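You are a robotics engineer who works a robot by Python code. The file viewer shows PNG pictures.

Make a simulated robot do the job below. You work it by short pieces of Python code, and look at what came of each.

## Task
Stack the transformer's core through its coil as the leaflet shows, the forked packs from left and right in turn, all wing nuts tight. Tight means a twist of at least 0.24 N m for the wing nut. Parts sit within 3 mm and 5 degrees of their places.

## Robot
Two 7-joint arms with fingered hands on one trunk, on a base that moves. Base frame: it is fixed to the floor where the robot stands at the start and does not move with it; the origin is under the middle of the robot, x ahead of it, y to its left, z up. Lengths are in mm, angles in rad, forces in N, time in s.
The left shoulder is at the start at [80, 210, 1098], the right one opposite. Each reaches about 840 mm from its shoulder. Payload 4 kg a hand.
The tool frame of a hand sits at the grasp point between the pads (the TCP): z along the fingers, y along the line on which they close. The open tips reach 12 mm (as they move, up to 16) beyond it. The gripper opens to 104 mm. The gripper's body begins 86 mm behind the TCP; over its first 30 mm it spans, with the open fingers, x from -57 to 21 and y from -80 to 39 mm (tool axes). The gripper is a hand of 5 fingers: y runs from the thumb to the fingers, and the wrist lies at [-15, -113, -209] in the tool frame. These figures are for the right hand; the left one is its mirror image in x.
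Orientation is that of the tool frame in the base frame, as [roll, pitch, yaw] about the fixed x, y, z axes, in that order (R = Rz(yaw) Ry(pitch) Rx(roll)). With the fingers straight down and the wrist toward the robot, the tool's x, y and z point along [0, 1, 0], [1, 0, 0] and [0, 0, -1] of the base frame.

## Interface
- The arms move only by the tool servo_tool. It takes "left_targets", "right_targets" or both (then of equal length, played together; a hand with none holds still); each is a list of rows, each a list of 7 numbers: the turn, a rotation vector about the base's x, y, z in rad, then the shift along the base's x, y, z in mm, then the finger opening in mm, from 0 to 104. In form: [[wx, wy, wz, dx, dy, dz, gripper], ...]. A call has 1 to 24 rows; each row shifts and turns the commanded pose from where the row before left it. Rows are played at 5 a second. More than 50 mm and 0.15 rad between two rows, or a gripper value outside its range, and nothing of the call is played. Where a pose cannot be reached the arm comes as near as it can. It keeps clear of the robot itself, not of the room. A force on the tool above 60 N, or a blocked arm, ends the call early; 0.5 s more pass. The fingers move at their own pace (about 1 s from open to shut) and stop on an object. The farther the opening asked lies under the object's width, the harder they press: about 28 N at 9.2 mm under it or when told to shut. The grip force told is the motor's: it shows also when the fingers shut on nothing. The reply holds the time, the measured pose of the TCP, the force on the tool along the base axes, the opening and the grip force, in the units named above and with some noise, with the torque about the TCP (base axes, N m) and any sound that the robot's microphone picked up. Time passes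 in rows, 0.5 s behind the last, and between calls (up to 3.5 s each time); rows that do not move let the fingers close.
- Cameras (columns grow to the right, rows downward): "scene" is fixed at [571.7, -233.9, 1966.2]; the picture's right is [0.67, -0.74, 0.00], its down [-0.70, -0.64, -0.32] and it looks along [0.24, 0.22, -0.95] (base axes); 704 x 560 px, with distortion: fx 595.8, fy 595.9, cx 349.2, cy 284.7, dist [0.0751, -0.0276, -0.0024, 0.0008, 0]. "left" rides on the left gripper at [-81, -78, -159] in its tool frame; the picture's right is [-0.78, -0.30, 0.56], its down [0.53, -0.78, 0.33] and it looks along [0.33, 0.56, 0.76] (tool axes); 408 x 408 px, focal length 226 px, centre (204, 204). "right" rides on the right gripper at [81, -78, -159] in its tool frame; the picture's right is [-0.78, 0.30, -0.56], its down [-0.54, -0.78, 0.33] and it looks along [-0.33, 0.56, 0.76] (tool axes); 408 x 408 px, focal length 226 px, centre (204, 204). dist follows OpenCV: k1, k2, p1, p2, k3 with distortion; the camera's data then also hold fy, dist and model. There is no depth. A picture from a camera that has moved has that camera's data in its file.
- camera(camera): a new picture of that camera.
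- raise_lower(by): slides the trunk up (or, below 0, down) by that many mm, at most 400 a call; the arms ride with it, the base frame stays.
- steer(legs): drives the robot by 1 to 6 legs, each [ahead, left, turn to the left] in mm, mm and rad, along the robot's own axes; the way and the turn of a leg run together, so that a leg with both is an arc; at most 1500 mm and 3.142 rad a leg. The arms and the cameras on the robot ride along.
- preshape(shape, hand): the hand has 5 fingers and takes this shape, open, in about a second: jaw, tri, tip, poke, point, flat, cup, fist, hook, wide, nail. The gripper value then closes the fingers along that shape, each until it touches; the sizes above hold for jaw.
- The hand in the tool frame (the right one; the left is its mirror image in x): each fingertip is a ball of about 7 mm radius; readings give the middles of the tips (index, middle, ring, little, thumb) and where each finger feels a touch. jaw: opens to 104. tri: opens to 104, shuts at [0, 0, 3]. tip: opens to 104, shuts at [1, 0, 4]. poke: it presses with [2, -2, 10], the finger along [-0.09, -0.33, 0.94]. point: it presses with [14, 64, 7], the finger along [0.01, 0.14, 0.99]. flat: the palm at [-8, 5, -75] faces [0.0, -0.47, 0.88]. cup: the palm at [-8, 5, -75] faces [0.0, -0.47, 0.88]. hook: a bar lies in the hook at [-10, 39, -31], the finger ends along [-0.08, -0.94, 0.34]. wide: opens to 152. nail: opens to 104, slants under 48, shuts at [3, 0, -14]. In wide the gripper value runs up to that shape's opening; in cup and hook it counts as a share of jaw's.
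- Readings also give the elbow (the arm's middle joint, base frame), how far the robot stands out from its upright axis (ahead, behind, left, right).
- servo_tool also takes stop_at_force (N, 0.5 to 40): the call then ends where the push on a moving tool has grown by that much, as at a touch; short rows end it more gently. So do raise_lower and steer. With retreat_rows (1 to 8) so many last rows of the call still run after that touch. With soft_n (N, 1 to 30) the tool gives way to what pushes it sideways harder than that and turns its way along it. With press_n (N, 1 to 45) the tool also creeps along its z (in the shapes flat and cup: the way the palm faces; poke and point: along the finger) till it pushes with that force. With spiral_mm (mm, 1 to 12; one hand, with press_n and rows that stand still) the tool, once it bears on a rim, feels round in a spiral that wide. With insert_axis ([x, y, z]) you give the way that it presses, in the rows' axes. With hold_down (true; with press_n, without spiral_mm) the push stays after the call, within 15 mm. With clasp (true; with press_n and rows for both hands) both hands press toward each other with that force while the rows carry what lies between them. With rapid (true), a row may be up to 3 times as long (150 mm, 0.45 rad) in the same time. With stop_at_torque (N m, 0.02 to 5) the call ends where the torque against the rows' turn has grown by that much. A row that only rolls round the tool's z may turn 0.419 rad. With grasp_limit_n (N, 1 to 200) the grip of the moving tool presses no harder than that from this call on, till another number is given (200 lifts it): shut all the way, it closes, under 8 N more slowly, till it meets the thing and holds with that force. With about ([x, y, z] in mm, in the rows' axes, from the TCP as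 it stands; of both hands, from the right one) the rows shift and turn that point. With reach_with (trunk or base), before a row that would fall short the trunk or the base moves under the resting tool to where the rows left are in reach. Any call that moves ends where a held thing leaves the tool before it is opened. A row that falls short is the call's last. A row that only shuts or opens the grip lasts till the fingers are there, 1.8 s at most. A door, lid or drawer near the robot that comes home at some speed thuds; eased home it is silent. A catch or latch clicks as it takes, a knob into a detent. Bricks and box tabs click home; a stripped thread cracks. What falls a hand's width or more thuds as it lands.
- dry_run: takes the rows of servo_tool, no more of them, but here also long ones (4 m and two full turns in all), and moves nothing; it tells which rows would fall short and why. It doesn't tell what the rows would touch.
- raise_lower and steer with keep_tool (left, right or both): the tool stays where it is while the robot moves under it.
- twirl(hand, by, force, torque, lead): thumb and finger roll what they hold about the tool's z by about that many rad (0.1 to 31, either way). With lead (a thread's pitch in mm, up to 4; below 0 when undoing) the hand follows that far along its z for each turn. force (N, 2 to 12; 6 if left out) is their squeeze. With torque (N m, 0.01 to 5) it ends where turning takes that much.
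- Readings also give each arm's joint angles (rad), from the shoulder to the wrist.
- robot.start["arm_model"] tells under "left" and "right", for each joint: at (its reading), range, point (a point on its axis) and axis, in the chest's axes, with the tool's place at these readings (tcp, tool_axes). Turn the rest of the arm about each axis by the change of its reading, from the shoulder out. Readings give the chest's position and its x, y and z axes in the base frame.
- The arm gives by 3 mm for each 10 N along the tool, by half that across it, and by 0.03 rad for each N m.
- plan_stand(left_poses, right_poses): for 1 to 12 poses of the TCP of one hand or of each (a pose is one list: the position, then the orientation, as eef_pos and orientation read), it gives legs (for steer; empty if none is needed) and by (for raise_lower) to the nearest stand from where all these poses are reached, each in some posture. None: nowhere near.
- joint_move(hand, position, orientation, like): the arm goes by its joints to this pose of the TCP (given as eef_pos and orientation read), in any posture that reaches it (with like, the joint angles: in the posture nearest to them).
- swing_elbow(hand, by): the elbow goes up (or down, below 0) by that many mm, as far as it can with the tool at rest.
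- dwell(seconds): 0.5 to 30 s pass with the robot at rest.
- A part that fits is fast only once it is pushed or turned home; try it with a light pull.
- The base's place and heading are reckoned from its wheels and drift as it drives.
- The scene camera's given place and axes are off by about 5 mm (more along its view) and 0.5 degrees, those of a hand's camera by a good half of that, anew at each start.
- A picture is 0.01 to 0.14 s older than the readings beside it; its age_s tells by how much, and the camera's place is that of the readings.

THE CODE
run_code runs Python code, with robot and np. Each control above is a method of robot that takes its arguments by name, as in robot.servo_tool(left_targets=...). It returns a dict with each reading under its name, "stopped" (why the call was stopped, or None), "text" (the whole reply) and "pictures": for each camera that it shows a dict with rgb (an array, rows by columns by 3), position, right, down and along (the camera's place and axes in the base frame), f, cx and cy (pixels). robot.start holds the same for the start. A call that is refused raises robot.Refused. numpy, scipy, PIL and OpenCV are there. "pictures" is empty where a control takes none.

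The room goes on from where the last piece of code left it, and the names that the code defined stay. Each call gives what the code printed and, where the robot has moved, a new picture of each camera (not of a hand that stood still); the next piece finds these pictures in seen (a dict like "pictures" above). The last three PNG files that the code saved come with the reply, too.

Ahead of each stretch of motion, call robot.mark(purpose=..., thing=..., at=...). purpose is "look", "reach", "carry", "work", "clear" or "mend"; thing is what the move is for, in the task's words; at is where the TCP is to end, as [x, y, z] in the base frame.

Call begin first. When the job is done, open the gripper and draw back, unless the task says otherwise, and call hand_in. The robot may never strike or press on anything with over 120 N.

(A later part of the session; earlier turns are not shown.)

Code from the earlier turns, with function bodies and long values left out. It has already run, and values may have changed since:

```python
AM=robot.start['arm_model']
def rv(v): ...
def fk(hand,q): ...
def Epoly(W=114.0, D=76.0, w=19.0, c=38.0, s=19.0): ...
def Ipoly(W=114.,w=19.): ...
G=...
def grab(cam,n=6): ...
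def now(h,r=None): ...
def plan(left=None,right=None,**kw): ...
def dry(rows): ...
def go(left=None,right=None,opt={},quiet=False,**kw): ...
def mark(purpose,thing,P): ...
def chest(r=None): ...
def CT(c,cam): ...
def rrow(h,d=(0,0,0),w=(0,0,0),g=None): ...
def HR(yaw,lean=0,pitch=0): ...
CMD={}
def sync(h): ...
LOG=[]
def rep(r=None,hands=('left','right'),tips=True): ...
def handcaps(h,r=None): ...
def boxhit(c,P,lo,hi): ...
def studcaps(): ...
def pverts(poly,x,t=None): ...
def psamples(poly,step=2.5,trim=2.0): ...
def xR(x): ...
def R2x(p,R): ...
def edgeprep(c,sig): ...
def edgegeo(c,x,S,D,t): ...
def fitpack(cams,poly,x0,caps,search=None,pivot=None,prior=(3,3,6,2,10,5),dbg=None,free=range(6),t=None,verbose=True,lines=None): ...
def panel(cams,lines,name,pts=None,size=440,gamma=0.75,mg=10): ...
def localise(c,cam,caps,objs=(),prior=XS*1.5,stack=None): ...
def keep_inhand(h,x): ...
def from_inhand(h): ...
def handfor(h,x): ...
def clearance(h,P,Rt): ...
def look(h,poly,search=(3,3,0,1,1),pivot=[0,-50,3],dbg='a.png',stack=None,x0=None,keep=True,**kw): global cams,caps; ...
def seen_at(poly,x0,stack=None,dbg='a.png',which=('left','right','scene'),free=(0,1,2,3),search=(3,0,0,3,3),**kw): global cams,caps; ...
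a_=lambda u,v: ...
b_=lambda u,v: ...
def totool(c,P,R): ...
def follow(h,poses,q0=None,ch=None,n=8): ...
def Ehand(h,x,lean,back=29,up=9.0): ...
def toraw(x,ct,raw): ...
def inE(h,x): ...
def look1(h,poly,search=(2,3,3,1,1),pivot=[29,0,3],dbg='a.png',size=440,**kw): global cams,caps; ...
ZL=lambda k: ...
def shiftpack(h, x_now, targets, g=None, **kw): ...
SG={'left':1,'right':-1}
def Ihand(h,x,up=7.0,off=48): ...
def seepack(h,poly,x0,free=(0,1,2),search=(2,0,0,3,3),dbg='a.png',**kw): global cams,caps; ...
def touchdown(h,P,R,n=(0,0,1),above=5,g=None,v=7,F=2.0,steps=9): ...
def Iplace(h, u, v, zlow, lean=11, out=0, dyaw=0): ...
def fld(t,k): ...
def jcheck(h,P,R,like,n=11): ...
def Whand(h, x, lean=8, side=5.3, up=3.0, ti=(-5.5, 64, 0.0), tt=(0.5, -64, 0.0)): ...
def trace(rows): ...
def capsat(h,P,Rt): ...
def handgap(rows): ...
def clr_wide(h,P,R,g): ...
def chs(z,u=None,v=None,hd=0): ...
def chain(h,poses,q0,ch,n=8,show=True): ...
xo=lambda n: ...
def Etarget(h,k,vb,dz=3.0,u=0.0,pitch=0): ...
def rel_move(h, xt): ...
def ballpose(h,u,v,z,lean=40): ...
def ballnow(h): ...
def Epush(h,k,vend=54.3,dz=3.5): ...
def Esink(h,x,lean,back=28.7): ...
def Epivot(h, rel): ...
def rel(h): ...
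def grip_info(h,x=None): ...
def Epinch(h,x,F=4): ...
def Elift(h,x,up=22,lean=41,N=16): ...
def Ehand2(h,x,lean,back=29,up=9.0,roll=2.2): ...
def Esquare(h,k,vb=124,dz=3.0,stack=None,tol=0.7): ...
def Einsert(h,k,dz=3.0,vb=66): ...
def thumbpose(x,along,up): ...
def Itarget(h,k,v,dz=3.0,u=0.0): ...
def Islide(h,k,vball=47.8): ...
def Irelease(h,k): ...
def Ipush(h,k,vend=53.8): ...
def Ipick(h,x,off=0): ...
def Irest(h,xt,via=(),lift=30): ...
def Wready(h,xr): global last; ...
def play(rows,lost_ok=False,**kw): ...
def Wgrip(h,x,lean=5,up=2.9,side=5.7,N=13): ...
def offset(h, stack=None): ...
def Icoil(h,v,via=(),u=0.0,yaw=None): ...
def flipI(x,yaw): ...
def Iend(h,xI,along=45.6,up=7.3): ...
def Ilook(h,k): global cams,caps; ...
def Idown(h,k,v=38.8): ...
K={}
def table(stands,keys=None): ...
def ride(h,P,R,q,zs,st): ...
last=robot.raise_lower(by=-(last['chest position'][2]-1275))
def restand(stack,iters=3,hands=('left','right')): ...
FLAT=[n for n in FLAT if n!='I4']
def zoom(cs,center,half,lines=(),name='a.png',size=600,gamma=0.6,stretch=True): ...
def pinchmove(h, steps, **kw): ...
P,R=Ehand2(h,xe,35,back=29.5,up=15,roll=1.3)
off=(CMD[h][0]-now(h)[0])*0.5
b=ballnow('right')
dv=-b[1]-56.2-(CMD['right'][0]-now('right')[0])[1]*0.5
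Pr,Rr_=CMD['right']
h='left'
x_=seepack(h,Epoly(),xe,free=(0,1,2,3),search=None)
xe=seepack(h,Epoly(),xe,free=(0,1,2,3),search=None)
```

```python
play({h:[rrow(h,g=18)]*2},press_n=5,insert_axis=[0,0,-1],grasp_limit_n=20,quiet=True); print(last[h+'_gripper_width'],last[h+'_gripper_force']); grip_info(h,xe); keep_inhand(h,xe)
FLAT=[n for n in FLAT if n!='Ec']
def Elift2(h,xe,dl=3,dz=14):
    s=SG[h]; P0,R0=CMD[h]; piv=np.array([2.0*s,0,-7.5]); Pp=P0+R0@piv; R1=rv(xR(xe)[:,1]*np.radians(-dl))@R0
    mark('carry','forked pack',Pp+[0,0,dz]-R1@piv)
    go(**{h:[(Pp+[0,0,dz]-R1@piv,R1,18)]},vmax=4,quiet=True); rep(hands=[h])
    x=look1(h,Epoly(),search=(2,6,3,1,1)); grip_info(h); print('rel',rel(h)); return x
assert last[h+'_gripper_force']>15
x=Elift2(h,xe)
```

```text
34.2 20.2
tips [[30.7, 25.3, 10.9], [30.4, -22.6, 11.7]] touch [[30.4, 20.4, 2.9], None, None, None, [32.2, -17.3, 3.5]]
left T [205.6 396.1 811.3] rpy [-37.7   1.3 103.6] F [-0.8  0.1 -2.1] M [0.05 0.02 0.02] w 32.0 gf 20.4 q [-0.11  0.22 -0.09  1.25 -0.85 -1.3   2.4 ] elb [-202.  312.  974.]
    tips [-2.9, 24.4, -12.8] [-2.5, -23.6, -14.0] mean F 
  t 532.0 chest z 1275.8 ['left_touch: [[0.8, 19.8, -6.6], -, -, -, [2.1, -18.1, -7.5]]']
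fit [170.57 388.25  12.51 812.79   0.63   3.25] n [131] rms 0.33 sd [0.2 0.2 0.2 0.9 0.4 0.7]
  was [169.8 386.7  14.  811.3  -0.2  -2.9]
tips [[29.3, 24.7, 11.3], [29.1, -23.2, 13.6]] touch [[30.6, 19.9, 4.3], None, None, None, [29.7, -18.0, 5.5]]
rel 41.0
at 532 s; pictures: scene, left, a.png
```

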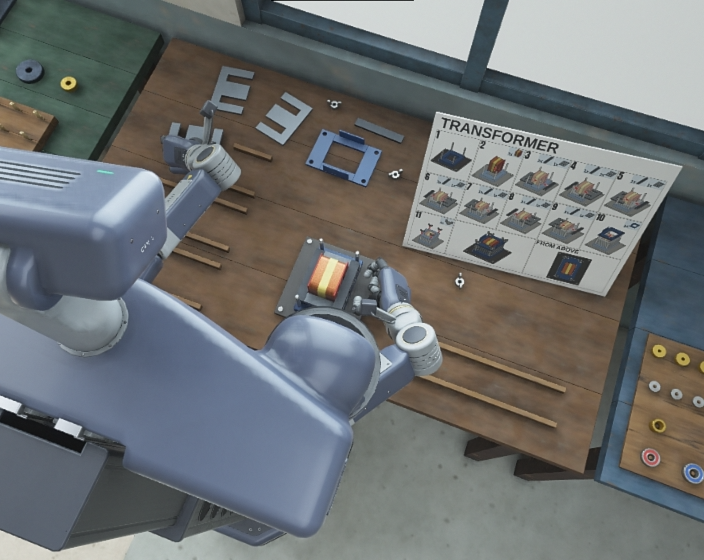

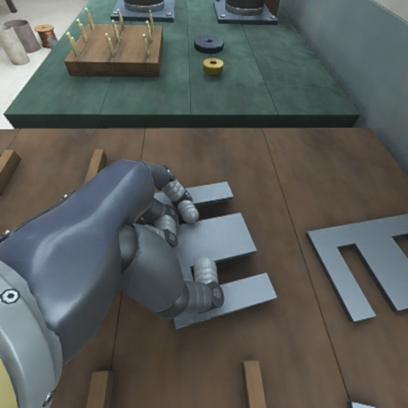

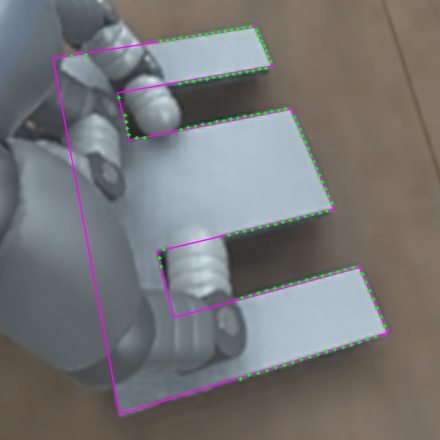

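```python
caps=handcaps('left')+handcaps('right')+studcaps(); cl=CT(grab('left',10),'left')
for ry in(-2,0,2,4):
    x0=x.copy(); x0[5]=ry; x0[3]=811.3+29*np.radians(ry)
    y=fitpack([cl],Epoly(),x0,caps,search=(1,0,0,2,2),free=(0,1,2,3,4)); grip_info(h,y)
P,R=now(h)
zoom([cl],P+R@[0,0,-10],50,size=900)
for i in (103,104,105,106): print([s for s in LOG[i][2].split('\n') if s.startswith('left') and any(k in s for k in('touch','fingertips','width'))])
```

```text
fit [169.34 387.98  11.65 810.06  -1.44  -2.  ] n [114] rms 0.39 sd [0.3 0.3 0.3 0.8 0.6]
tips [[31.2, 24.8, 12.1], [31.9, -23.2, 12.7]] touch [[32.0, 20.2, 4.9], None, None, None, [31.7, -17.7, 4.8]]
fit [169.65 388.03  11.94 811.28  -0.68   0.  ] n [119] rms 0.35 sd [0.3 0.2 0.3 0.8 0.6]
tips [[30.6, 24.8, 11.7], [30.9, -23.2, 12.9]] touch [[31.6, 20.1, 4.5], None, None, None, [31.1, -17.8, 4.9]]
fit [170.31 388.27  12.33 811.95   0.39   2.01] n [130] rms 0.34 sd [0.3 0.2 0.2 0.7 0.5]
tips [[29.7, 24.7, 11.6], [29.6, -23.3, 13.7]] touch [[30.9, 19.9, 4.6], None, None, None, [30.1, -18.0, 5.6]]
fit [170.59 388.2   12.54 813.63   0.61   3.99] n [131] rms 0.33 sd [0.2 0.2 0.2 0.5 0.4]
tips [[29.2, 24.8, 10.8], [28.9, -23.2, 13.1]] touch [[30.6, 19.9, 3.9], None, None, None, [29.7, -18.0, 5.0]]
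['left_gripper_width: 30.8', 'left_fingertips: [[-2.0, 22.7, -12.9], [8.4, -2.6, -59.7], [25.0, -3.7, -65.6], [36.8, -6.1, -70.0], [-1.2, -25.2, -13.9]]', 'left_touch: [[2.0, 19.1, -7.4], [17.5, 23.6, -24.5], -, -, [1.9, -18.6, -6.8]]']
['left_gripper_width: 30.6', 'left_fingertips: [[-2.4, 22.7, -12.3], [8.4, -2.6, -59.7], [25.0, -3.7, -65.6], [36.8, -6.1, -70.0], [-2.9, -24.2, -13.8]]', 'left_touch: [[2.0, 19.4, -8.0], [16.4, 24.4, -24.8], -, -, [0.5, -19.9, -7.5]]']
['left_gripper_width: 30.6', 'left_fingertips: [[-2.4, 22.7, -12.3], [8.4, -2.6, -59.7], [25.0, -3.7, -65.6], [36.8, -6.1, -70.0], [-2.9, -24.2, -13.8]]', 'left_touch: [[1.5, 18.9, -8.0], [17.0, 23.7, -25.9], -, -, [1.1, -20.4, -7.3]]']
['left_gripper_width: 30.6', 'left_fingertips: [[-2.4, 22.7, -12.3], [8.4, -2.6, -59.7], [25.0, -3.7, -65.6], [36.8, -6.1, -70.0], [-2.9, -24.2, -13.8]]', 'left_touch: [[2.2, 18.8, -7.7], [16.2, 23.7, -25.5], -, -, [1.8, -19.9, -6.7]]']
at 532 s; pictures: a.png
```

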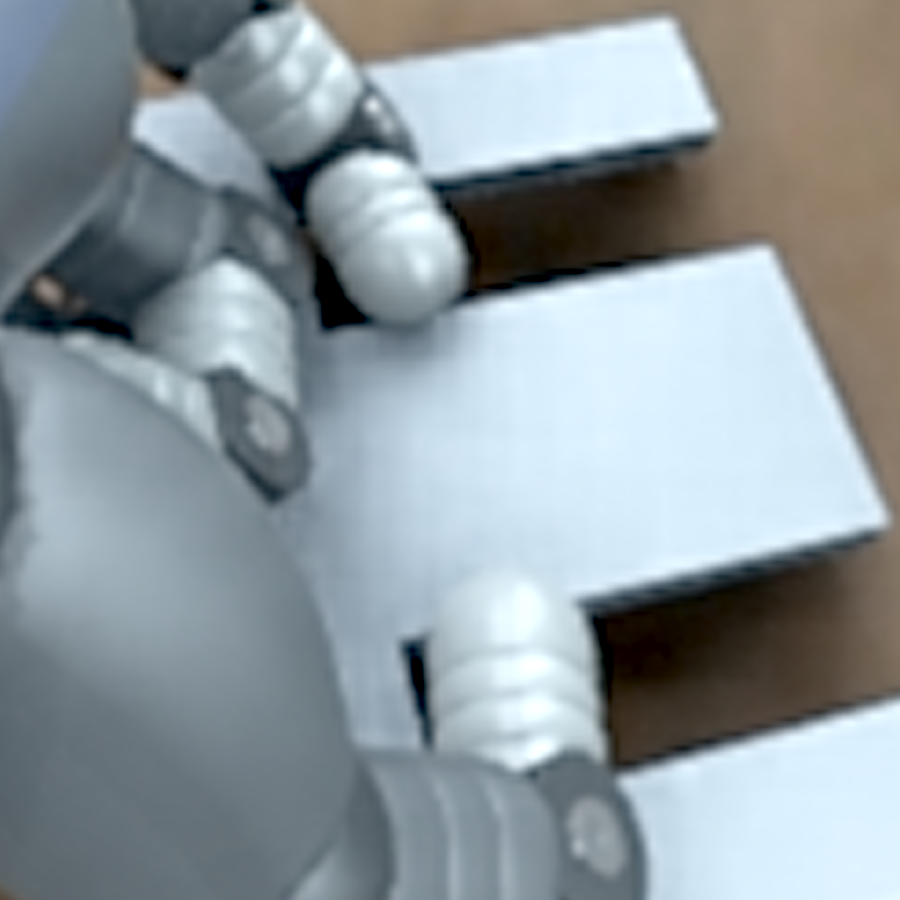

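```python
import re
def brief(i,h):
    l=LOG[i]; t=l[2]; g=lambda k:(re.search(h+'_'+k+r': (.*)',t) or [0,None])[1]
    ft=eval(g('fingertips')); return f"{i} n{len(l[0][h])} { {k:v for k,v in l[1].items() if k!='insert_axis'} } z{eval(g('eef_pos'))[2]} Fz{eval(g('ft_force'))[2]} w{g('gripper_width')} gf{g('gripper_force')} {ft[0]} {ft[4]} T{g('touch')}"
for i in range(len(LOG)):
    for hh in LOG[i][0]:
        t=LOG[i][2]; w=float(re.search(hh+r'_gripper_width: (.*)',t)[1]); gf=float(re.search(hh+r'_gripper_force: (.*)',t)[1])
        if i<104 and (26<w<37 and gf>9 or (i>70 and w<20 and hh=='left')): print(hh[0],brief(i,hh).replace(' ',''))
```

```text
l 27n8{'grasp_limit_n':16}z818.3Fz-2.3w30.8gf15.8[-1.4,22.3,-12.7][-2.3,-25.0,-14.7]T[[2.6,18.2,-8.1],-,-,-,[2.3,-19.7,-6.8]]
l 28n6{'grasp_limit_n':16}z832.8Fz-3.2w30.2gf15.4[-1.4,22.3,-12.7][-1.8,-24.2,-13.4]T[[3.3,19.2,-7.4],[17.7,24.1,-25.0],-,-,[2.0,-19.4,-6.9]]
l 29n17{}z830.2Fz-3.1w30.2gf16.0[-1.4,22.3,-12.7][-1.8,-24.2,-13.4]T[[3.1,19.6,-7.0],[17.1,23.6,-25.3],-,-,[2.3,-18.9,-6.8]]
l 30n4{}z830.9Fz-3.4w30.2gf16.2[-1.4,22.3,-12.7][-1.8,-24.2,-13.4]T[[3.0,19.6,-7.3],[16.7,24.0,-25.3],-,-,[1.9,-18.1,-7.1]]
l 31n14{'stop_at_force':3}z830.7Fz-2.6w30.2gf15.9[-1.4,22.3,-12.7][-1.8,-24.2,-13.4]T[[2.6,19.2,-6.9],[17.0,23.9,-25.7],-,-,[2.0,-19.2,-7.4]]
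l 32n5{'stop_at_force':2.0}z827.7Fz-1.9w30.0gf15.7[-1.4,22.3,-12.7][-1.8,-24.2,-13.4]T[[3.0,18.3,-6.7],-,-,-,[2.4,-20.2,-6.9]]
r 68n6{'grasp_limit_n':16}z821.6Fz-3.9w30.4gf16.2[1.6,22.8,-13.4][2.1,-25.3,-14.8]T[[-2.7,17.7,-7.3],[-17.1,23.7,-24.7],-,-,[-1.7,-19.9,-6.5]]
r 69n8{}z836.9Fz-3.5w30.4gf16.4[1.6,22.8,-13.4][2.1,-25.3,-14.8]T[[-2.8,18.4,-6.4],[-17.5,23.9,-25.4],-,-,[-1.4,-19.8,-6.7]]
r 70n15{'stop_at_force':3}z837.7Fz-2.4w30.4gf16.4[1.6,22.8,-13.4][2.1,-25.3,-14.8]T[[-2.8,18.6,-6.2],[-16.4,24.3,-25.4],-,-,[-3.1,-20.0,-7.2]]
r 71n6{'stop_at_force':2.0}z834.4Fz-2.0w30.7gf16.1[1.6,22.8,-13.4][2.1,-25.3,-14.8]T[[-3.0,17.6,-7.4],[-16.8,23.8,-25.2],-,-,[-2.1,-19.8,-6.8]]
l 84n8{'grasp_limit_n':16}z834.6Fz0.0w16.2gf12.9[-2.9,13.3,-15.7][-1.7,-14.6,-16.7]TNone
l 89n6{'grasp_limit_n':17}z817.6Fz-2.7w30.8gf16.6[-1.5,22.7,-12.5][-2.2,-23.9,-14.0]T[[2.5,19.4,-7.0],-,-,-,[1.7,-17.9,-7.2]]
l 90n25{}z808.6Fz-2.2w29.5gf17.3[-2.2,21.9,-13.2][-2.2,-23.9,-14.0]T[[3.8,18.8,-7.0],-,-,-,[0.7,-19.5,-6.7]]
l 91n25{}z805.9Fz0.3w13.0gf14.1[-3.8,11.1,-15.7][-2.9,-12.7,-17.4]TNone
l 98n6{'grasp_limit_n':16}z820.2Fz0.7w16.7gf16.0[-3.8,11.9,-15.3][-3.3,-14.8,-17.4]TNone
l 102n2{'press_n':5,'grasp_limit_n':20}z797.8Fz7.0w32.8gf20.2[-1.1,23.3,-13.9][-1.9,-25.1,-15.5]T[[3.0,17.5,-8.6],-,-,-,[1.4,-20.0,-7.2]]
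l 103n6{}z809.8Fz-2.6w30.8gf20.1[-2.0,22.7,-12.9][-1.2,-25.2,-13.9]T[[2.0,19.1,-7.4],[17.5,23.6,-24.5],-,-,[1.9,-18.6,-6.8]]
at 532 s; pictures: none, as the robot has not moved
```

```python
x=x.copy(); x[5]=1.5; x[3]=812.2; x[4]=0; keep_inhand(h,x)
xs=[np.array([166,385,10,832,0,0.]),np.array([80,290,-40,833,0,0.]),np.array([3,200,-88,835,0,0.])]
W=[(*handfor(h,y),18) for y in xs]; rows=plan(left=W,vmax=20,wmax=0.085,rnd=25); dry(rows)
mark('carry','forked pack',handfor(h,Etarget(h,5,68))[0])
play(rows,quiet=True); rep(hands=[h])
x=look(h,Epoly(),search=(2,4.5,1.5,2,2),pivot=[30,0,3],stack=30); grip_info(h); print('rel',rel(h))
```

```text
23 rows; dry: every row is in reach
left fingertips at the last pose, as now bent (base frame): [[799.0, 226.0, 845.0], [761.0, 250.0, 874.0], [751.0, 264.0, 868.0], [745.0, 276.0, 865.0], [755.0, 208.0, 846.0]]
left T [  4.6 164.6 832.5] rpy [-39.3   1.4   3.1] F [ 0.1  1.4 -2. ] M [-0.02  0.05  0.02] w 32.0 gf 20.5 q [-1.04 -0.62  0.44  1.9   0.35 -0.44  0.85] elb [-356.  476. 1040.]
    tips [-0.9, 23.5, -12.9] [-3.6, -24.0, -14.1] mean F 
  t 537.8 chest z 1276.1 ['left_touch: [[2.2, 20.4, -8.0], -, -, -, [0.5, -17.8, -6.8]]']
 loc left [ 1.61 -0.66  0.96  0.14 -0.23  0.03] [179, 233, 73, 8] 2 cost 17.0
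 loc right [ 0.22  1.1  -0.35 -0.02  0.21 -0.11] [233, 232, 95, 6] 1 cost 13.0
fit [  3.32 201.27 -84.69 837.96  -1.74   5.45] n [121, 94, 140] rms 0.29 sd [0.2 0.1 0.1 0.7 0.2 0.5]
  was [  3.3 200.5 -88.  832.4  -0.1  -0.1]
tips [[29.5, 21.7, 8.0], [28.6, -25.9, 10.3]] touch [[30.6, 18.6, 2.3], None, None, None, [31.1, -19.7, 2.3]]
rel 44.7
at 538 s; pictures: scene, left, a.png
```

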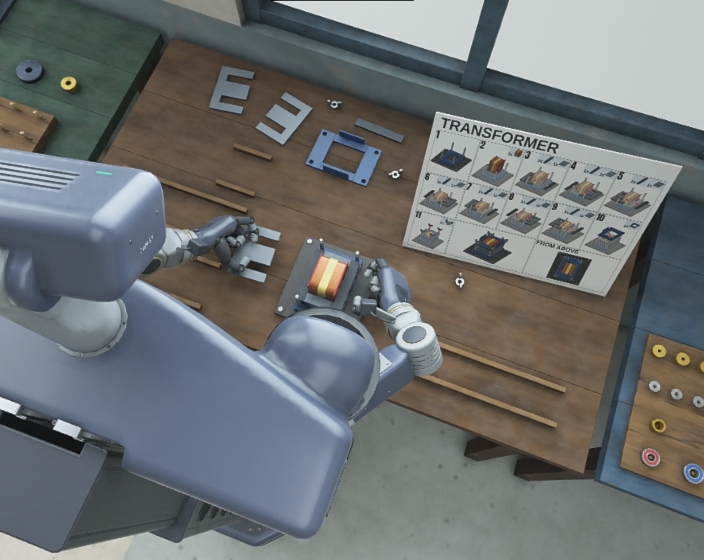

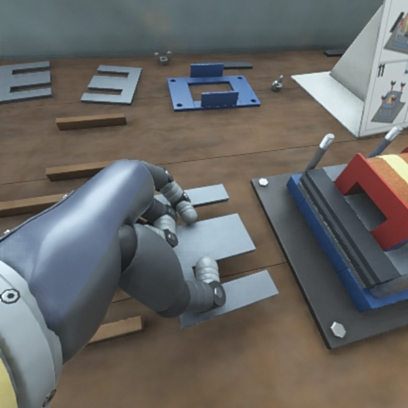

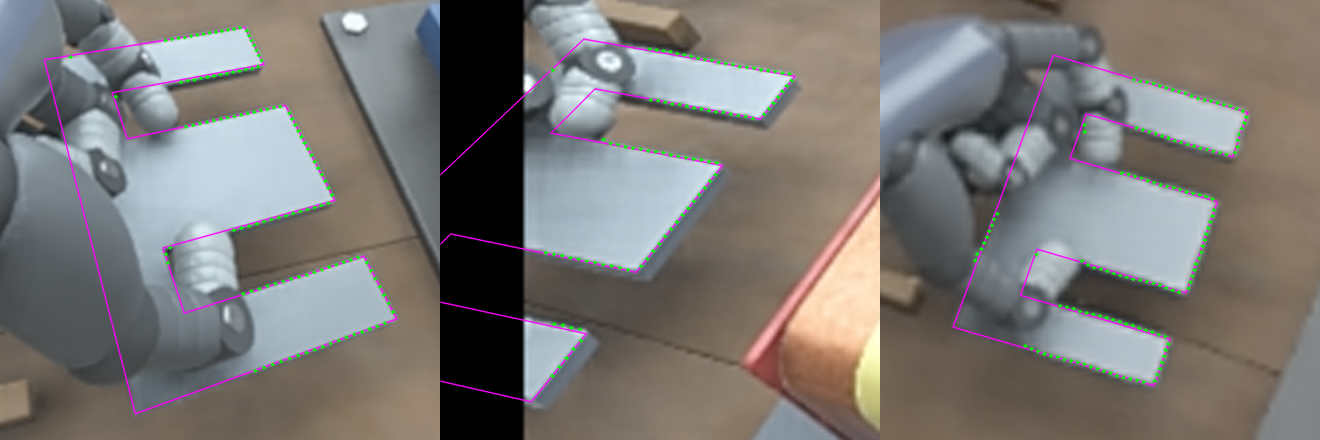

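```python
W=[(*handfor(h,np.array([1,170,-89,853,0,0.])),18),(*handfor(h,Etarget(h,5,128,dz=4.5)),18)]
rows=plan(left=W,vmax=12,wmax=0.05,rnd=20); dry(rows); play(rows,quiet=True)
x=look(h,Epoly(),search=(2,3,1.5,2,2),pivot=[30,0,3],stack=30); grip_info(h); print('rel',rel(h))
ok=Esquare(h,5,vb=125,dz=4.0,stack=30); print(ok,from_inhand(h).round(1),'rel',rel(h)); rep(hands=[h])
```

```text
9 rows; dry: every row is in reach
left fingertips at the last pose, as now bent (base frame): [[821.0, 156.0, 864.0], [783.0, 184.0, 888.0], [775.0, 199.0, 881.0], [771.0, 211.0, 877.0], [775.0, 140.0, 864.0]]
 loc left [ 1.65  0.05  0.59 -0.01 -0.23  0.19] [231, 93] 2 cost 15.8
 loc right [ 0.21  1.12 -0.35 -0.02  0.21 -0.11] [233, 232, 94, 6] 1 cost 13.2
fit [  1.93 127.77 -91.02 853.14   1.1   -0.03] n [116, 95, 132] rms 0.3 sd [0.2 0.1 0.2 0.3 0.2 0.2]
  was [ -0.  126.5 -89.8 855.1   0.2  -0.1]
tips [[30.3, 20.5, 9.7], [28.8, -27.6, 11.4]] touch [[30.9, 17.0, 2.3], None, None, None, [31.6, -21.2, 3.5]]
rel 44.7
 loc left [ 0.93 -0.63  1.1  -0.   -0.19  0.12] [232, 94, 5] 2 cost 16.5
 loc right [ 0.13  1.25 -0.26 -0.03  0.21 -0.13] [233, 232, 95, 6] 1 cost 14.8
fit [  0.2  125.15 -90.22 854.75   0.13  -0.29] n [117, 96, 128] rms 0.27 sd [0.2 0.1 0.2 0.3 0.2 0.2]
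  was [  0.5 125.2 -90.1 855.4   0.1  -0.4]
tip centre [ -0.1  49.2 855.1]
True [  0.2 125.2 -90.2 854.8   0.1  -0.3] rel 44.9
left T [ -2.8  86.9 855.7] rpy [-45.1   0.3  -1.2] F [-0.3  0.  -3.3] M [ 0.01 -0.   -0.02] w 32.0 gf 19.6 q [-1.01 -0.49  0.31  1.88  0.28 -0.45  0.87] elb [-339.  447. 1016.]
    tips [-0.9, 23.5, -12.9] [-1.5, -24.6, -14.3] mean F 
  t 540.8 chest z 1276.1 ['left_touch: [[2.7, 20.5, -6.8], -, -, -, [1.5, -17.8, -6.7]]']
at 541 s; pictures: scene, left, a.png
```

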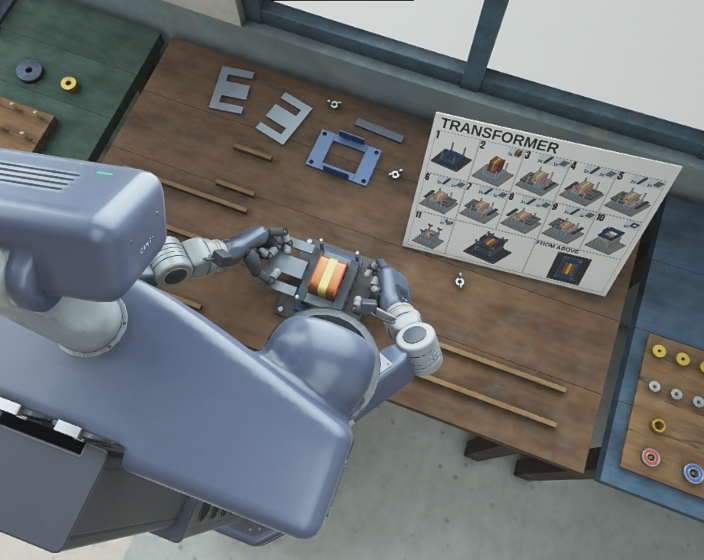

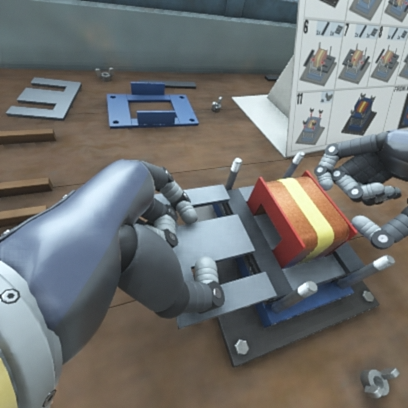

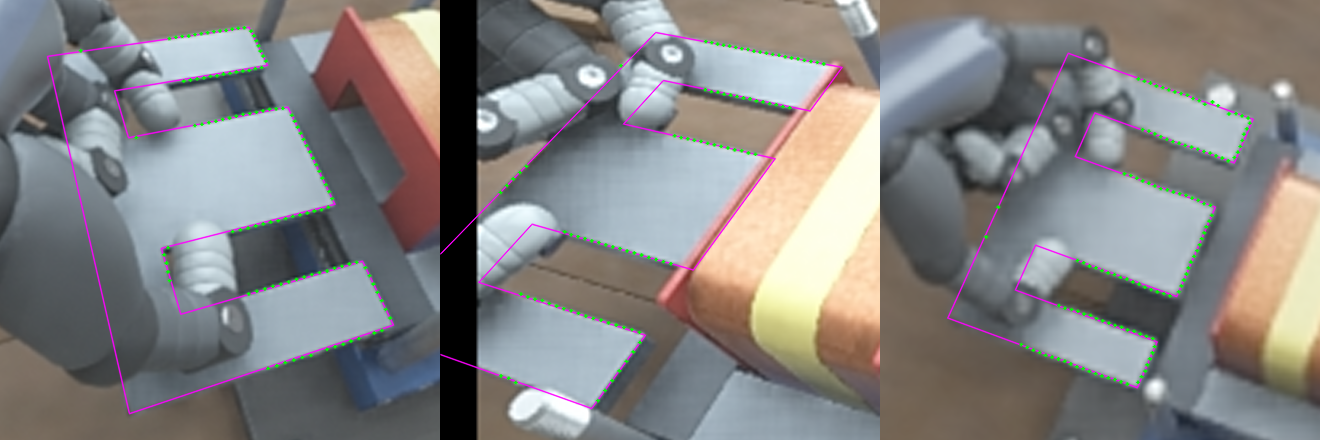

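```python
ok=Einsert(h,5,dz=3.7,vb=68); print(ok)
x=look(h,Epoly(),search=None,stack=30)
```

```text
track err left [-0.2  1.5 -2.6] [0.35 0.1  0.17]
left T [ -3.2  31.3 852.9] rpy [-44.5   0.5  -0.9] F [ 2.1  1.1 -3.4] M [ 0.01 -0.    0.04] w 32.0 gf 19.8 q [-0.85 -0.33  0.06  1.81 -0.   -0.52  1.06] elb [-332.  406.  996.]
    tips [-0.9, 23.5, -12.9] [-1.9, -23.6, -13.2] mean F 
  t 543.8 chest z 1276.5 ['left_touch: [[2.8, 19.8, -7.3], [17.0, 24.4, -25.5], -, -, [2.1, -18.4, -7.1]]']
[ -0.4  69.7 -89.8 852.4  -0.1   0.3]
stopped in row 4 (left hand): the force on the tool changed by as much as was asked; the commanded pose now lies on the row's line, as far along as the tool got [  0.4  67.9 -89.8 850.4  -0.1   0.1]
True
 loc left [-0.24 -0.16  1.05  0.07 -0.09  0.08] [120, 82] 2 cost 10.8
 loc right [ 0.12  0.82 -0.16  0.02  0.21 -0.25] [233, 232, 95, 6] 1 cost 15.1
fit [ -0.14  68.64 -89.72 850.51   0.4   -0.52] n [39, 50, 71] rms 0.24 sd [0.3 0.2 0.3 0.3 0.3 0.3]
  was [  0.4  67.9 -89.8 850.4  -0.1   0.1]
at 545 s; pictures: scene, left, a.png
```

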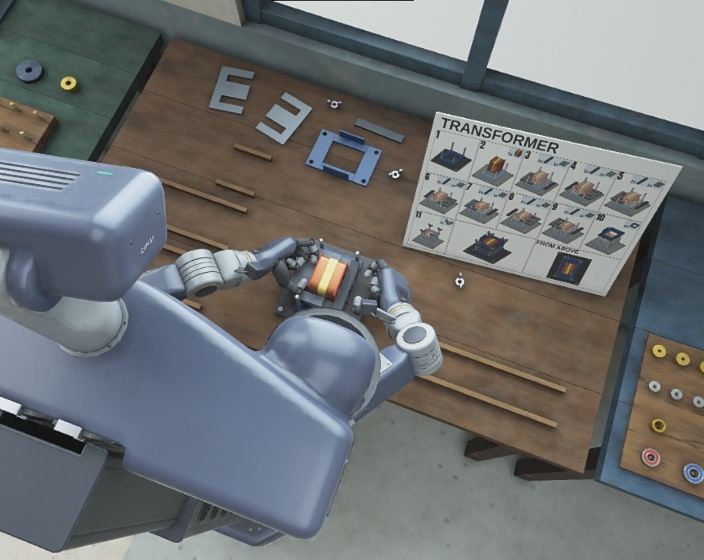

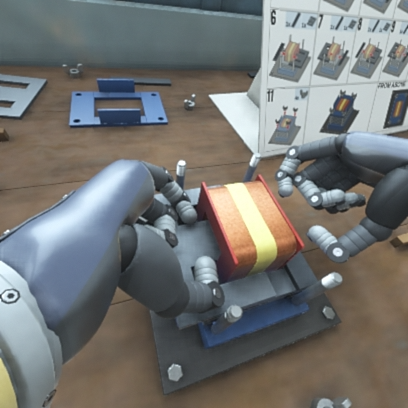

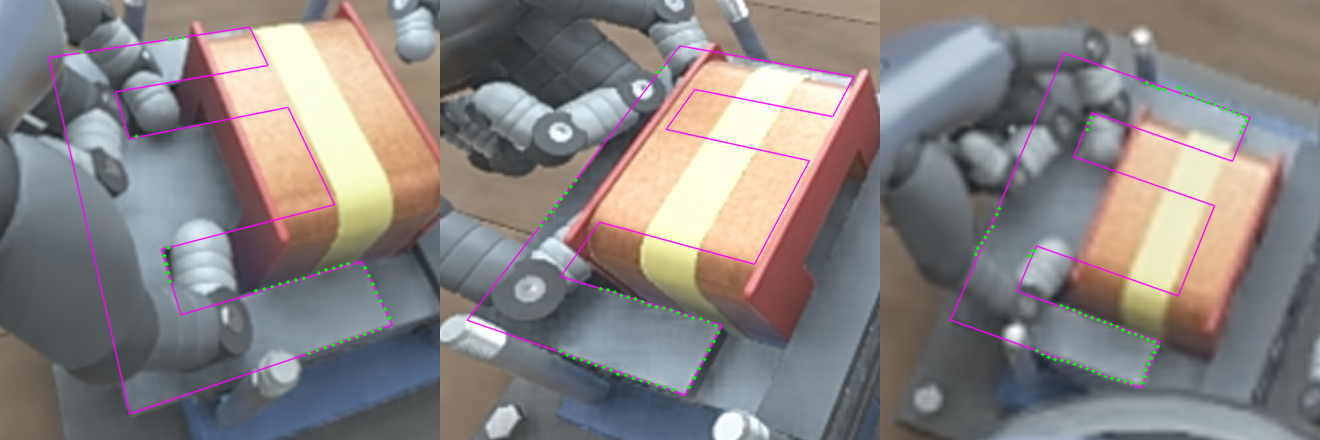

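```python
try:
    Epush(h,5,vend=54.5,dz=4.0)
except RuntimeError as e: print('ERR',e)
xE5=seen_at(Epoly(),np.array([0,48,-90,ZL(5),0,0.]),stack=30,free=(0,1,2))
xI5=seen_at(Ipoly(),np.array([-1,-38,90,ZL(5),0,0.]),stack=30,free=(0,1,2),dbg='b.png')
```

```text
ball [ -0.1  77.1 855.6]
  track err left [0.7 0.4 2.2] [-0.04  0.08 -0.27]
left T [  1.   47.5 845.2] rpy [-40.    0.1  -0.3] F [0.7 1.5 1.1] M [ 0.02  0.05 -0.03] w 40.8 gf 0.1 q [-0.82 -0.34  0.06  1.83 -0.04 -0.58  1.03] elb [-333.  402.  996.]
    tips [-1.4, 27.0, -14.1] [-1.9, -28.3, -14.5] mean F 
  t 549.9 chest z 1277.7 ['left_touch: [[-5.4, 23.8, -6.0], -, -, -, [-7.7, -22.4, -8.1]]']
ball [  0.4  55.4 857.2]
 loc left [ 1.11 -0.5   0.57  0.05 -0.21  0.1 ] [191, 78] 2 cost 13.0
 loc right [ 0.96  0.73 -0.37 -0.09  0.11 -0.19] [233, 232, 93, 6] 1 cost 13.4
fit [ -0.13  48.94 -88.99 851.13   0.     0.  ] n [81, 51, 89] rms 0.28 sd [0.1 0.1 0.1]
 loc left [ 1.07 -0.51  0.55  0.05 -0.21  0.11] [191, 78] 2 cost 12.9
 loc right [ 0.96  0.73 -0.38 -0.09  0.11 -0.19] [233, 232, 93, 6] 1 cost 13.5
fit [ -1.09 -37.68  90.03 851.13   0.     0.  ] n [13, 88, 62] rms 0.3 sd [0.3 0.1 0.1]
at 550 s; pictures: scene, left, a.png, b.png
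```

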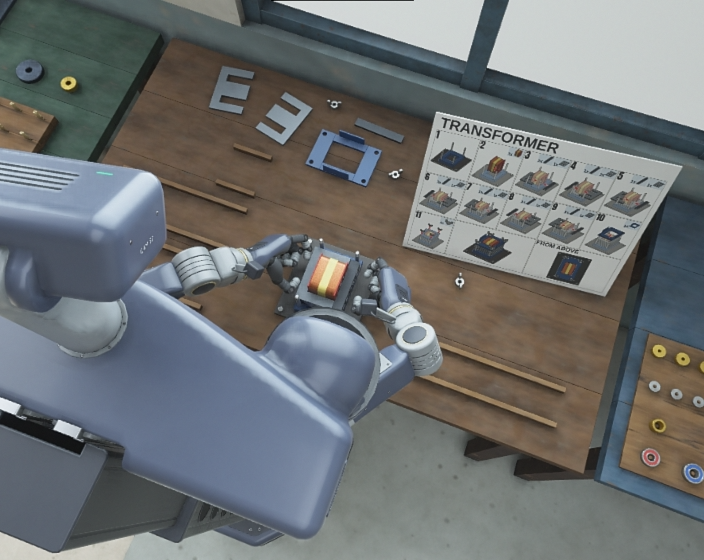

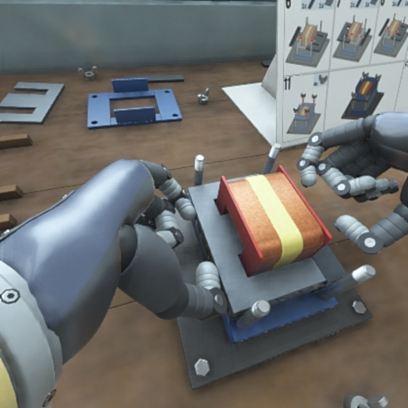

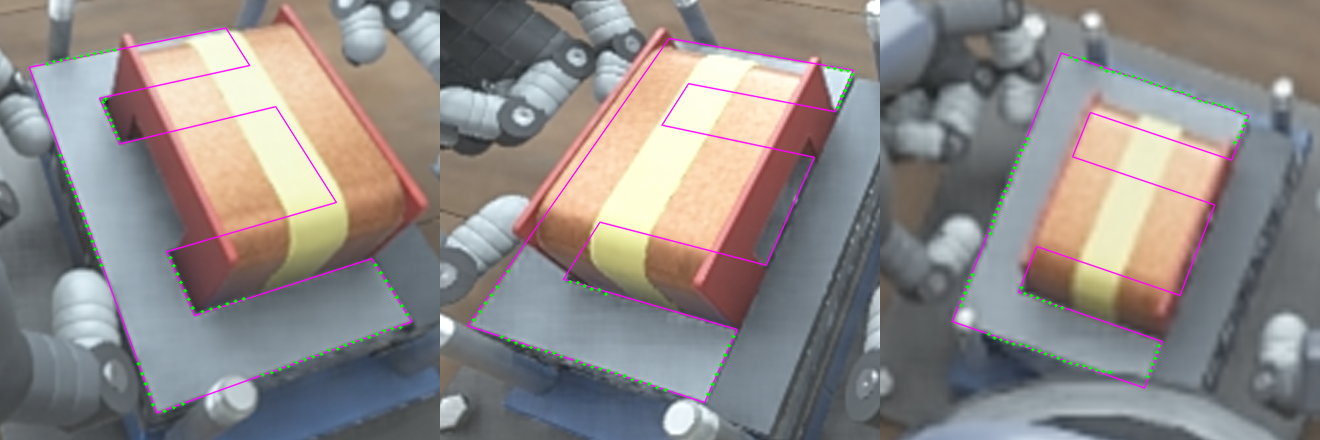

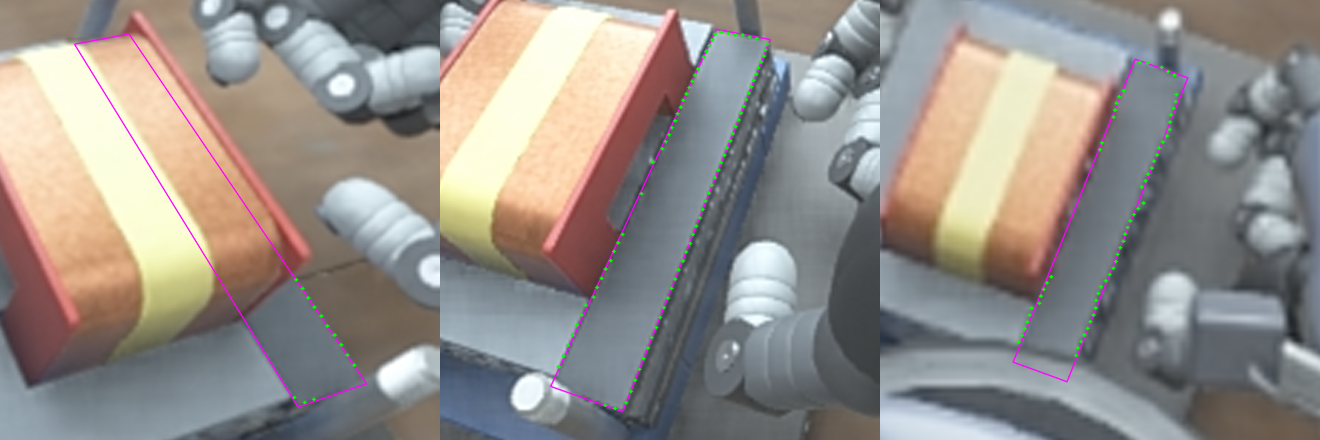

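```python
LEAF=np.array([[141,-109,801],[181,-526,801],[330,-514,1068],[290,-97,1068.]])
_a,_b=np.meshgrid(np.linspace(0,1,44),np.linspace(0,1,32)); LEAFP=((1-_a)[...,None]*((1-_b)[...,None]*LEAF[0]+_b[...,None]*LEAF[3])+_a[...,None]*((1-_b)[...,None]*LEAF[1]+_b[...,None]*LEAF[2])).reshape(-1,3)
def armpts(h,q,ch):
    c,C=ch; pc,Rc_,pts,axs=fk(h,q); return pts@C.T+c
def segd(a,b,Q):
    t=np.clip(((Q-a)@(b-a))/((b-a)@(b-a)),0,1); return np.linalg.norm(a+t[:,None]*(b-a)-Q,axis=1).min()
def leafgap(h,P,R,q,ch,Q=None):
    Q=LEAFP if Q is None else Q; p=armpts(h,q,ch); cp_=capsat(h,P,R)
    return round(segd(p[3],p[5],Q)),round(float((np.linalg.norm(cp_[:,None,:3]-Q[None],axis=2)-cp_[:,None,3]).min()))
def chain2(h,poses,q0,ch,Q=None):
    q=np.array(q0)
    for i,(P,R) in enumerate(poses):
        q=chain(h,[poses[max(i-1,0)],(P,R)],q,ch,show=False); c,C=ch; lo,hi=np.array(AM[h]['range']).T
        e=np.linalg.norm(C@fk(h,q)[0]+c-P); p=armpts(h,q,ch)
        print(np.round(P),q.round(2),'err',round(e),'mg',np.minimum(q-lo,hi-q).min().round(2),'elb',p[3].round(0),'wr',p[5].round(0),'leaf',leafgap(h,np.array(P,float),R,q,ch,Q))
    return q
xi=xo('I3'); P3,R3=Ihand('right',xi,off=0); chn=chs(1230)
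q=chain2('right',[now('right'),(np.array([70,-60,965.]),HR(0,18))],last['right_joint angles'],chest())
q=chain2('right',[(np.array([70,-60,918.]),HR(0,18)),(np.array([230,15,895.]),HR(-2,4)),(P3+[-15,0,50],R3),(P3,R3),(P3+[-40,0,70],R3),(np.array([150,20,915.]),HR(45)),(np.array([0,13,880.]),HR(90)),(np.array([-47,13,895.]),HR(90)),(np.array([-43,40,853.]),HR(90,-8)),(np.array([-43,40,920.]),HR(90,-8)),(np.array([200,150,900.]),HR(20,15)),K['Eb R'][1:],(np.array([250,100,900.]),HR(-10,40)),(np.array([100,-50,920.]),HR(0,40)),K['ins R'][1:]],q,chn)
```

```text
[  4. -63. 850.] [ 0.47 -0.39  0.11  1.88  0.95 -1.29 -0.51] err 0 mg 0.68 elb [-362.  -48. 1005.] wr [-109. -210. 1000.] leaf (322, 103)
[ 70. -60. 965.] [ 0.29 -0.05 -0.14  2.21  0.33 -1.53  0.05] err 0 mg 0.35 elb [-278. -102.  975.] wr [ -43. -139. 1159.] leaf (338, 107)
[ 70. -60. 918.] [ 0.29 -0.05 -0.14  2.22  0.33 -1.54  0.05] err 0 mg 0.35 elb [-278. -102.  928.] wr [ -43. -139. 1112.] leaf (315, 86)
[230.  15. 895.] [ 0.    0.48 -0.36  1.58 -0.03 -1.42  0.43] err 0 mg 0.59 elb [-122. -115.  951.] wr [ 116.  -11. 1103.] leaf (191, 50)
[369.  27. 844.] [-0.11  0.89 -0.35  0.76 -0.03 -1.03  0.5 ] err 0 mg 0.72 elb [ -24.  -90. 1022.] wr [ 254.   19. 1053.] leaf (117, 71)
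[384.  27. 794.] [-0.15  0.95 -0.35  0.47 -0.04 -0.81  0.53] err 0 mg 0.43 elb [ -13.  -79. 1036.] wr [ 269.   19. 1003.] leaf (107, 71)
[344.  27. 864.] [-0.09  0.81 -0.35  0.96 -0.04 -1.15  0.49] err 0 mg 0.85 elb [ -40.  -96. 1005.] wr [ 229.   19. 1073.] leaf (129, 74)
[150.  20. 915.] [ 0.21  0.4  -0.4   1.8   0.48 -1.58 -0.43] err 0 mg 0.43 elb [-149. -137.  942.] wr [  80.  -71. 1124.] leaf (212, 98)
[  0.  13. 880.] [ 0.38  0.1  -0.44  1.99  0.74 -1.93 -1.19] err 0 mg 0.08 elb [-237. -121.  926.] wr [  15. -100. 1089.] leaf (250, 176)
[-47.  13. 895.] [ 0.4  -0.04 -0.43  2.17  0.7  -2.   -1.19] err 0 mg 0.01 elb [-275. -105.  927.] wr [ -32. -100. 1104.] leaf (299, 221)
[-43.  40. 853.] [ 0.35 -0.24 -0.45  2.15  0.53 -1.71 -1.39] err 0 mg 0.3 elb [-331.  -88.  939.] wr [ -57.  -73. 1062.] leaf (302, 213)
[-43.  40. 920.] [ 0.34 -0.04 -0.51  2.28  0.62 -1.91 -1.13] err 0 mg 0.1 elb [-277. -108.  927.] wr [ -57.  -73. 1129.] leaf (334, 241)
[200. 150. 900.] [-0.05  0.56 -0.51  1.49  0.33 -1.29  0.35] err 0 mg 0.72 elb [-100. -111.  962.] wr [ 117.   47. 1098.] leaf (221, 164)
[337. 237. 798.] [-0.4   0.85 -0.34  0.51  0.02 -0.52  1.18] err 0 mg 0.48 elb [ -47.  -31. 1013.] wr [199. 134. 964.] leaf (211, 190)
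[250. 100. 900.] [ 0.02  0.38 -0.32  1.52  0.31 -0.99  0.72] err 0 mg 1.02 elb [-151. -116.  940.] wr [ 113.  -24. 1051.] leaf (165, 86)
[100. -50. 920.] [ 0.45  0.01 -0.09  2.    0.76 -1.48  0.03] err 0 mg 0.53 elb [-260. -103.  926.] wr [ -13. -196. 1071.] leaf (273, 60)
[  0. -32. 860.] [ 0.51 -0.44  0.01  2.09  0.89 -1.34 -0.33] err 0 mg 0.47 elb [-374.  -38.  965.] wr [-113. -183. 1005.] leaf (327, 121)
at 550 s; pictures: none, as the robot has not moved
```

```python
h='left'; mark('work','forked pack',CMD[h][0]+[0,-1.5,-1])
play({h:[rrow(h,(0,-0.8,-0.8),(0,0,-0.6)),rrow(h,(0,-0.8,-0.4),(0,0,-0.4))]},stop_at_force=5,quiet=True)
xE5=seen_at(Epoly(),np.array([0,47.7,-90,ZL(5),0,0.]),stack=30,free=(0,1,2))
if abs(xE5[1]-47.5)<1.0:
    P0,R0=CMD[h]; Pr,Rr_=CMD['right']; mark('reach','straight pack',P3)
    go(left=[(P0+[0,25,8],R0,40),(np.array([-12,165,925.]),HR(-8,-35),40)],right=[(Pr+[0,-12,35],Rr_,38),(np.array([70,-60,965.]),HR(0,18),30)],vmax=30,rnd=20)
    last=robot.raise_lower(by=-(last['chest position'][2]-1230)); sync('left'); sync('right'); rep()
```

```text
loc left [ 0.94  0.15  0.71  0.12 -0.21  0.13] [178, 79] 2 cost 12.3
 loc right [ 1.    0.79 -0.4  -0.1   0.12 -0.2 ] [233, 232, 93, 6] 1 cost 13.5
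fit [  0.18  47.6  -89.72 851.13   0.     0.  ] n [99, 82, 119] rms 0.25 sd [0.1 0.1 0.1]
  track err left [-0.7 -1.3 -0.2] [-0.06  0.04  0.02]
  track err right [-1.1  1.7 -0.8] [ 0.11 -0.14 -0.05]
left T [-12.7 163.7 924.8] rpy [-35.1   0.   -8. ] F [ 0.1 -0.   0.3] M [ 0.02 -0.01  0.  ] w 40.9 gf 0.1 q [-1.06 -0.64  0.61  2.2   0.58 -0.82  0.55] elb [-354.  477. 1041.]
    tips [-1.1, 28.0, -13.6] [-0.6, -28.2, -15.5] mean F 
right T [ 68.9 -58.3 964.2] rpy [18.1 -0.1 -0. ] F [0.9 0.1 0.4] M [ 0.01 -0.01 -0.01] w 31.5 gf 0.0 q [ 0.27 -0.06 -0.09  2.2   0.35 -1.52  0.03] elb [-282.  -99.  975.]
    tips [1.5, 23.2, -14.2] [1.3, -22.3, -14.9] mean F 
  t 553.4 chest z 1278.2 []
left T [-12.5 164.7 877.2] rpy [-35.2   0.1  -8. ] F [-0.2 -0.6  0.5] M [-0.02  0.02  0.03] w 40.9 gf 0.1 q [-1.06 -0.64  0.61  2.2   0.59 -0.82  0.55] elb [-357.  478.  992.]
    tips [-1.1, 28.0, -13.6] [-0.6, -28.2, -15.5] mean F 
right T [ 70.5 -59.5 916.2] rpy [18.1 -0.1 -0. ] F [-0.4 -0.3 -0.2] M [ 0.01 -0.01  0.03] w 31.5 gf 0.0 q [ 0.28 -0.05 -0.1   2.2   0.35 -1.52  0.03] elb [-284.  -96.  930.]
    tips [1.5, 23.2, -14.2] [1.3, -22.3, -14.9] mean F 
  t 554.6 chest z 1228.6 []
at 555 s; pictures: scene, right, left, a.png
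```

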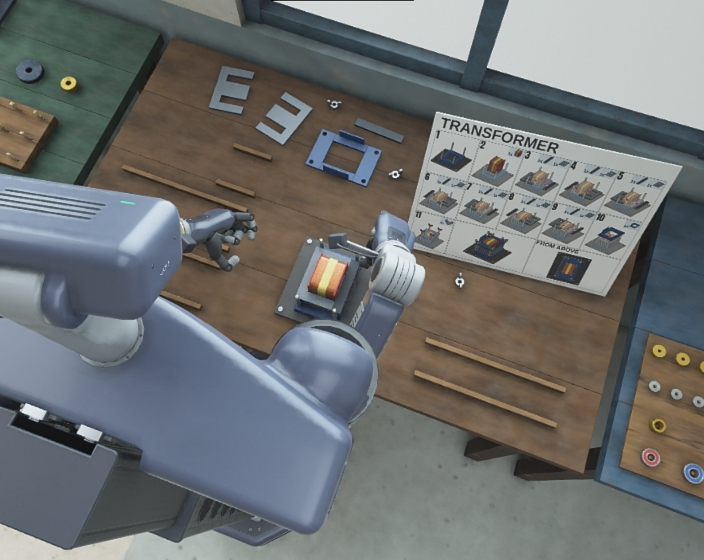

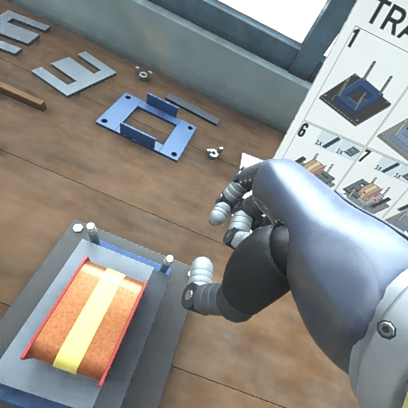

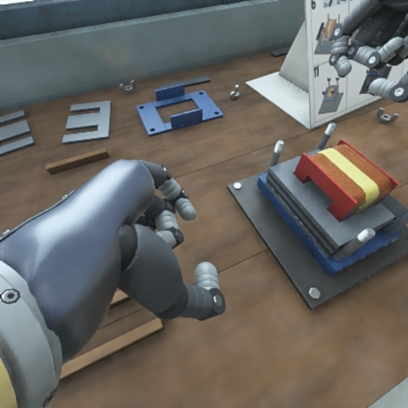

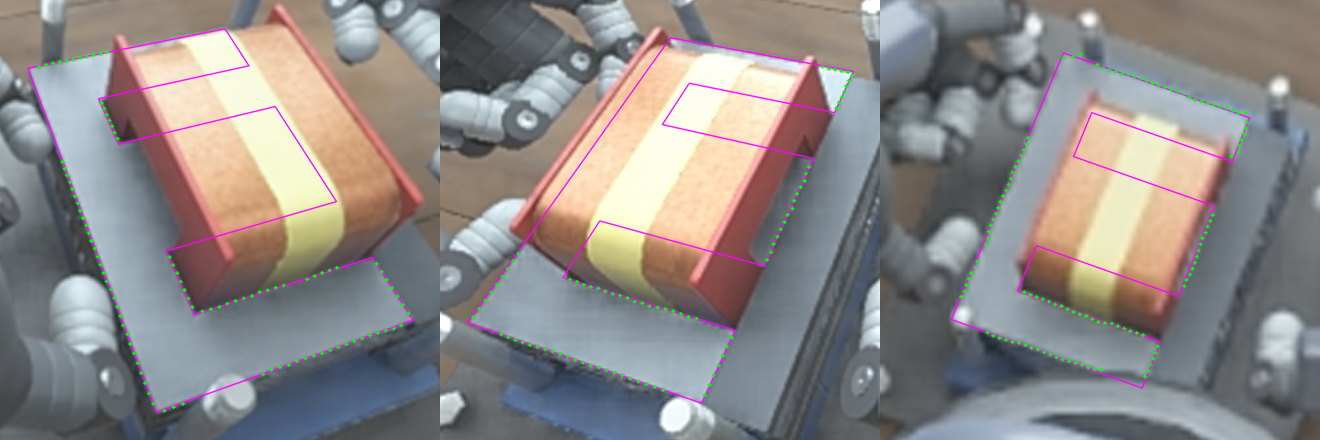

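```python
caps=handcaps('left')+handcaps('right')+studcaps()
cl=localise(grab('left',12),'left',caps,FLAT,stack=30); cr=localise(grab('right',12),'right',caps,FLAT,stack=30); cs=CT(grab('scene',12),'scene')
V5=(cl,cr,cs)
zoom([cs],[300,60,805],130,size=900,name='a.png',gamma=0.8)
zoom([cl,cr],[300,60,805],130,size=750,name='b.png',gamma=0.8)
print(G)
```

```text
loc left [ 0.68 -0.72  1.2   0.14 -0.17  0.04] [108, 233, 95, 8] 2 cost 13.3
 loc right [ 0.06 -0.31  0.08  0.07 -0.01 -0.19] [137, 233, 102] 0 cost 5.7
{'zt': 801.216373889369, 'zb': 826.834043807873, 'hu': 71.6983041774116, 'hv': 47.12709338987435, 'wu': 37.93997465906761, 'wv': 28.511842982521465, 't': 6.0, 'zs': 813.2686509280846, 'su': 78.66971736432095, 'sv': 73.73841585940309, 'zst': 890.0, 'tu': 62.0, 'tv': 38.0}
at 555 s; pictures: a.png, b.png
```

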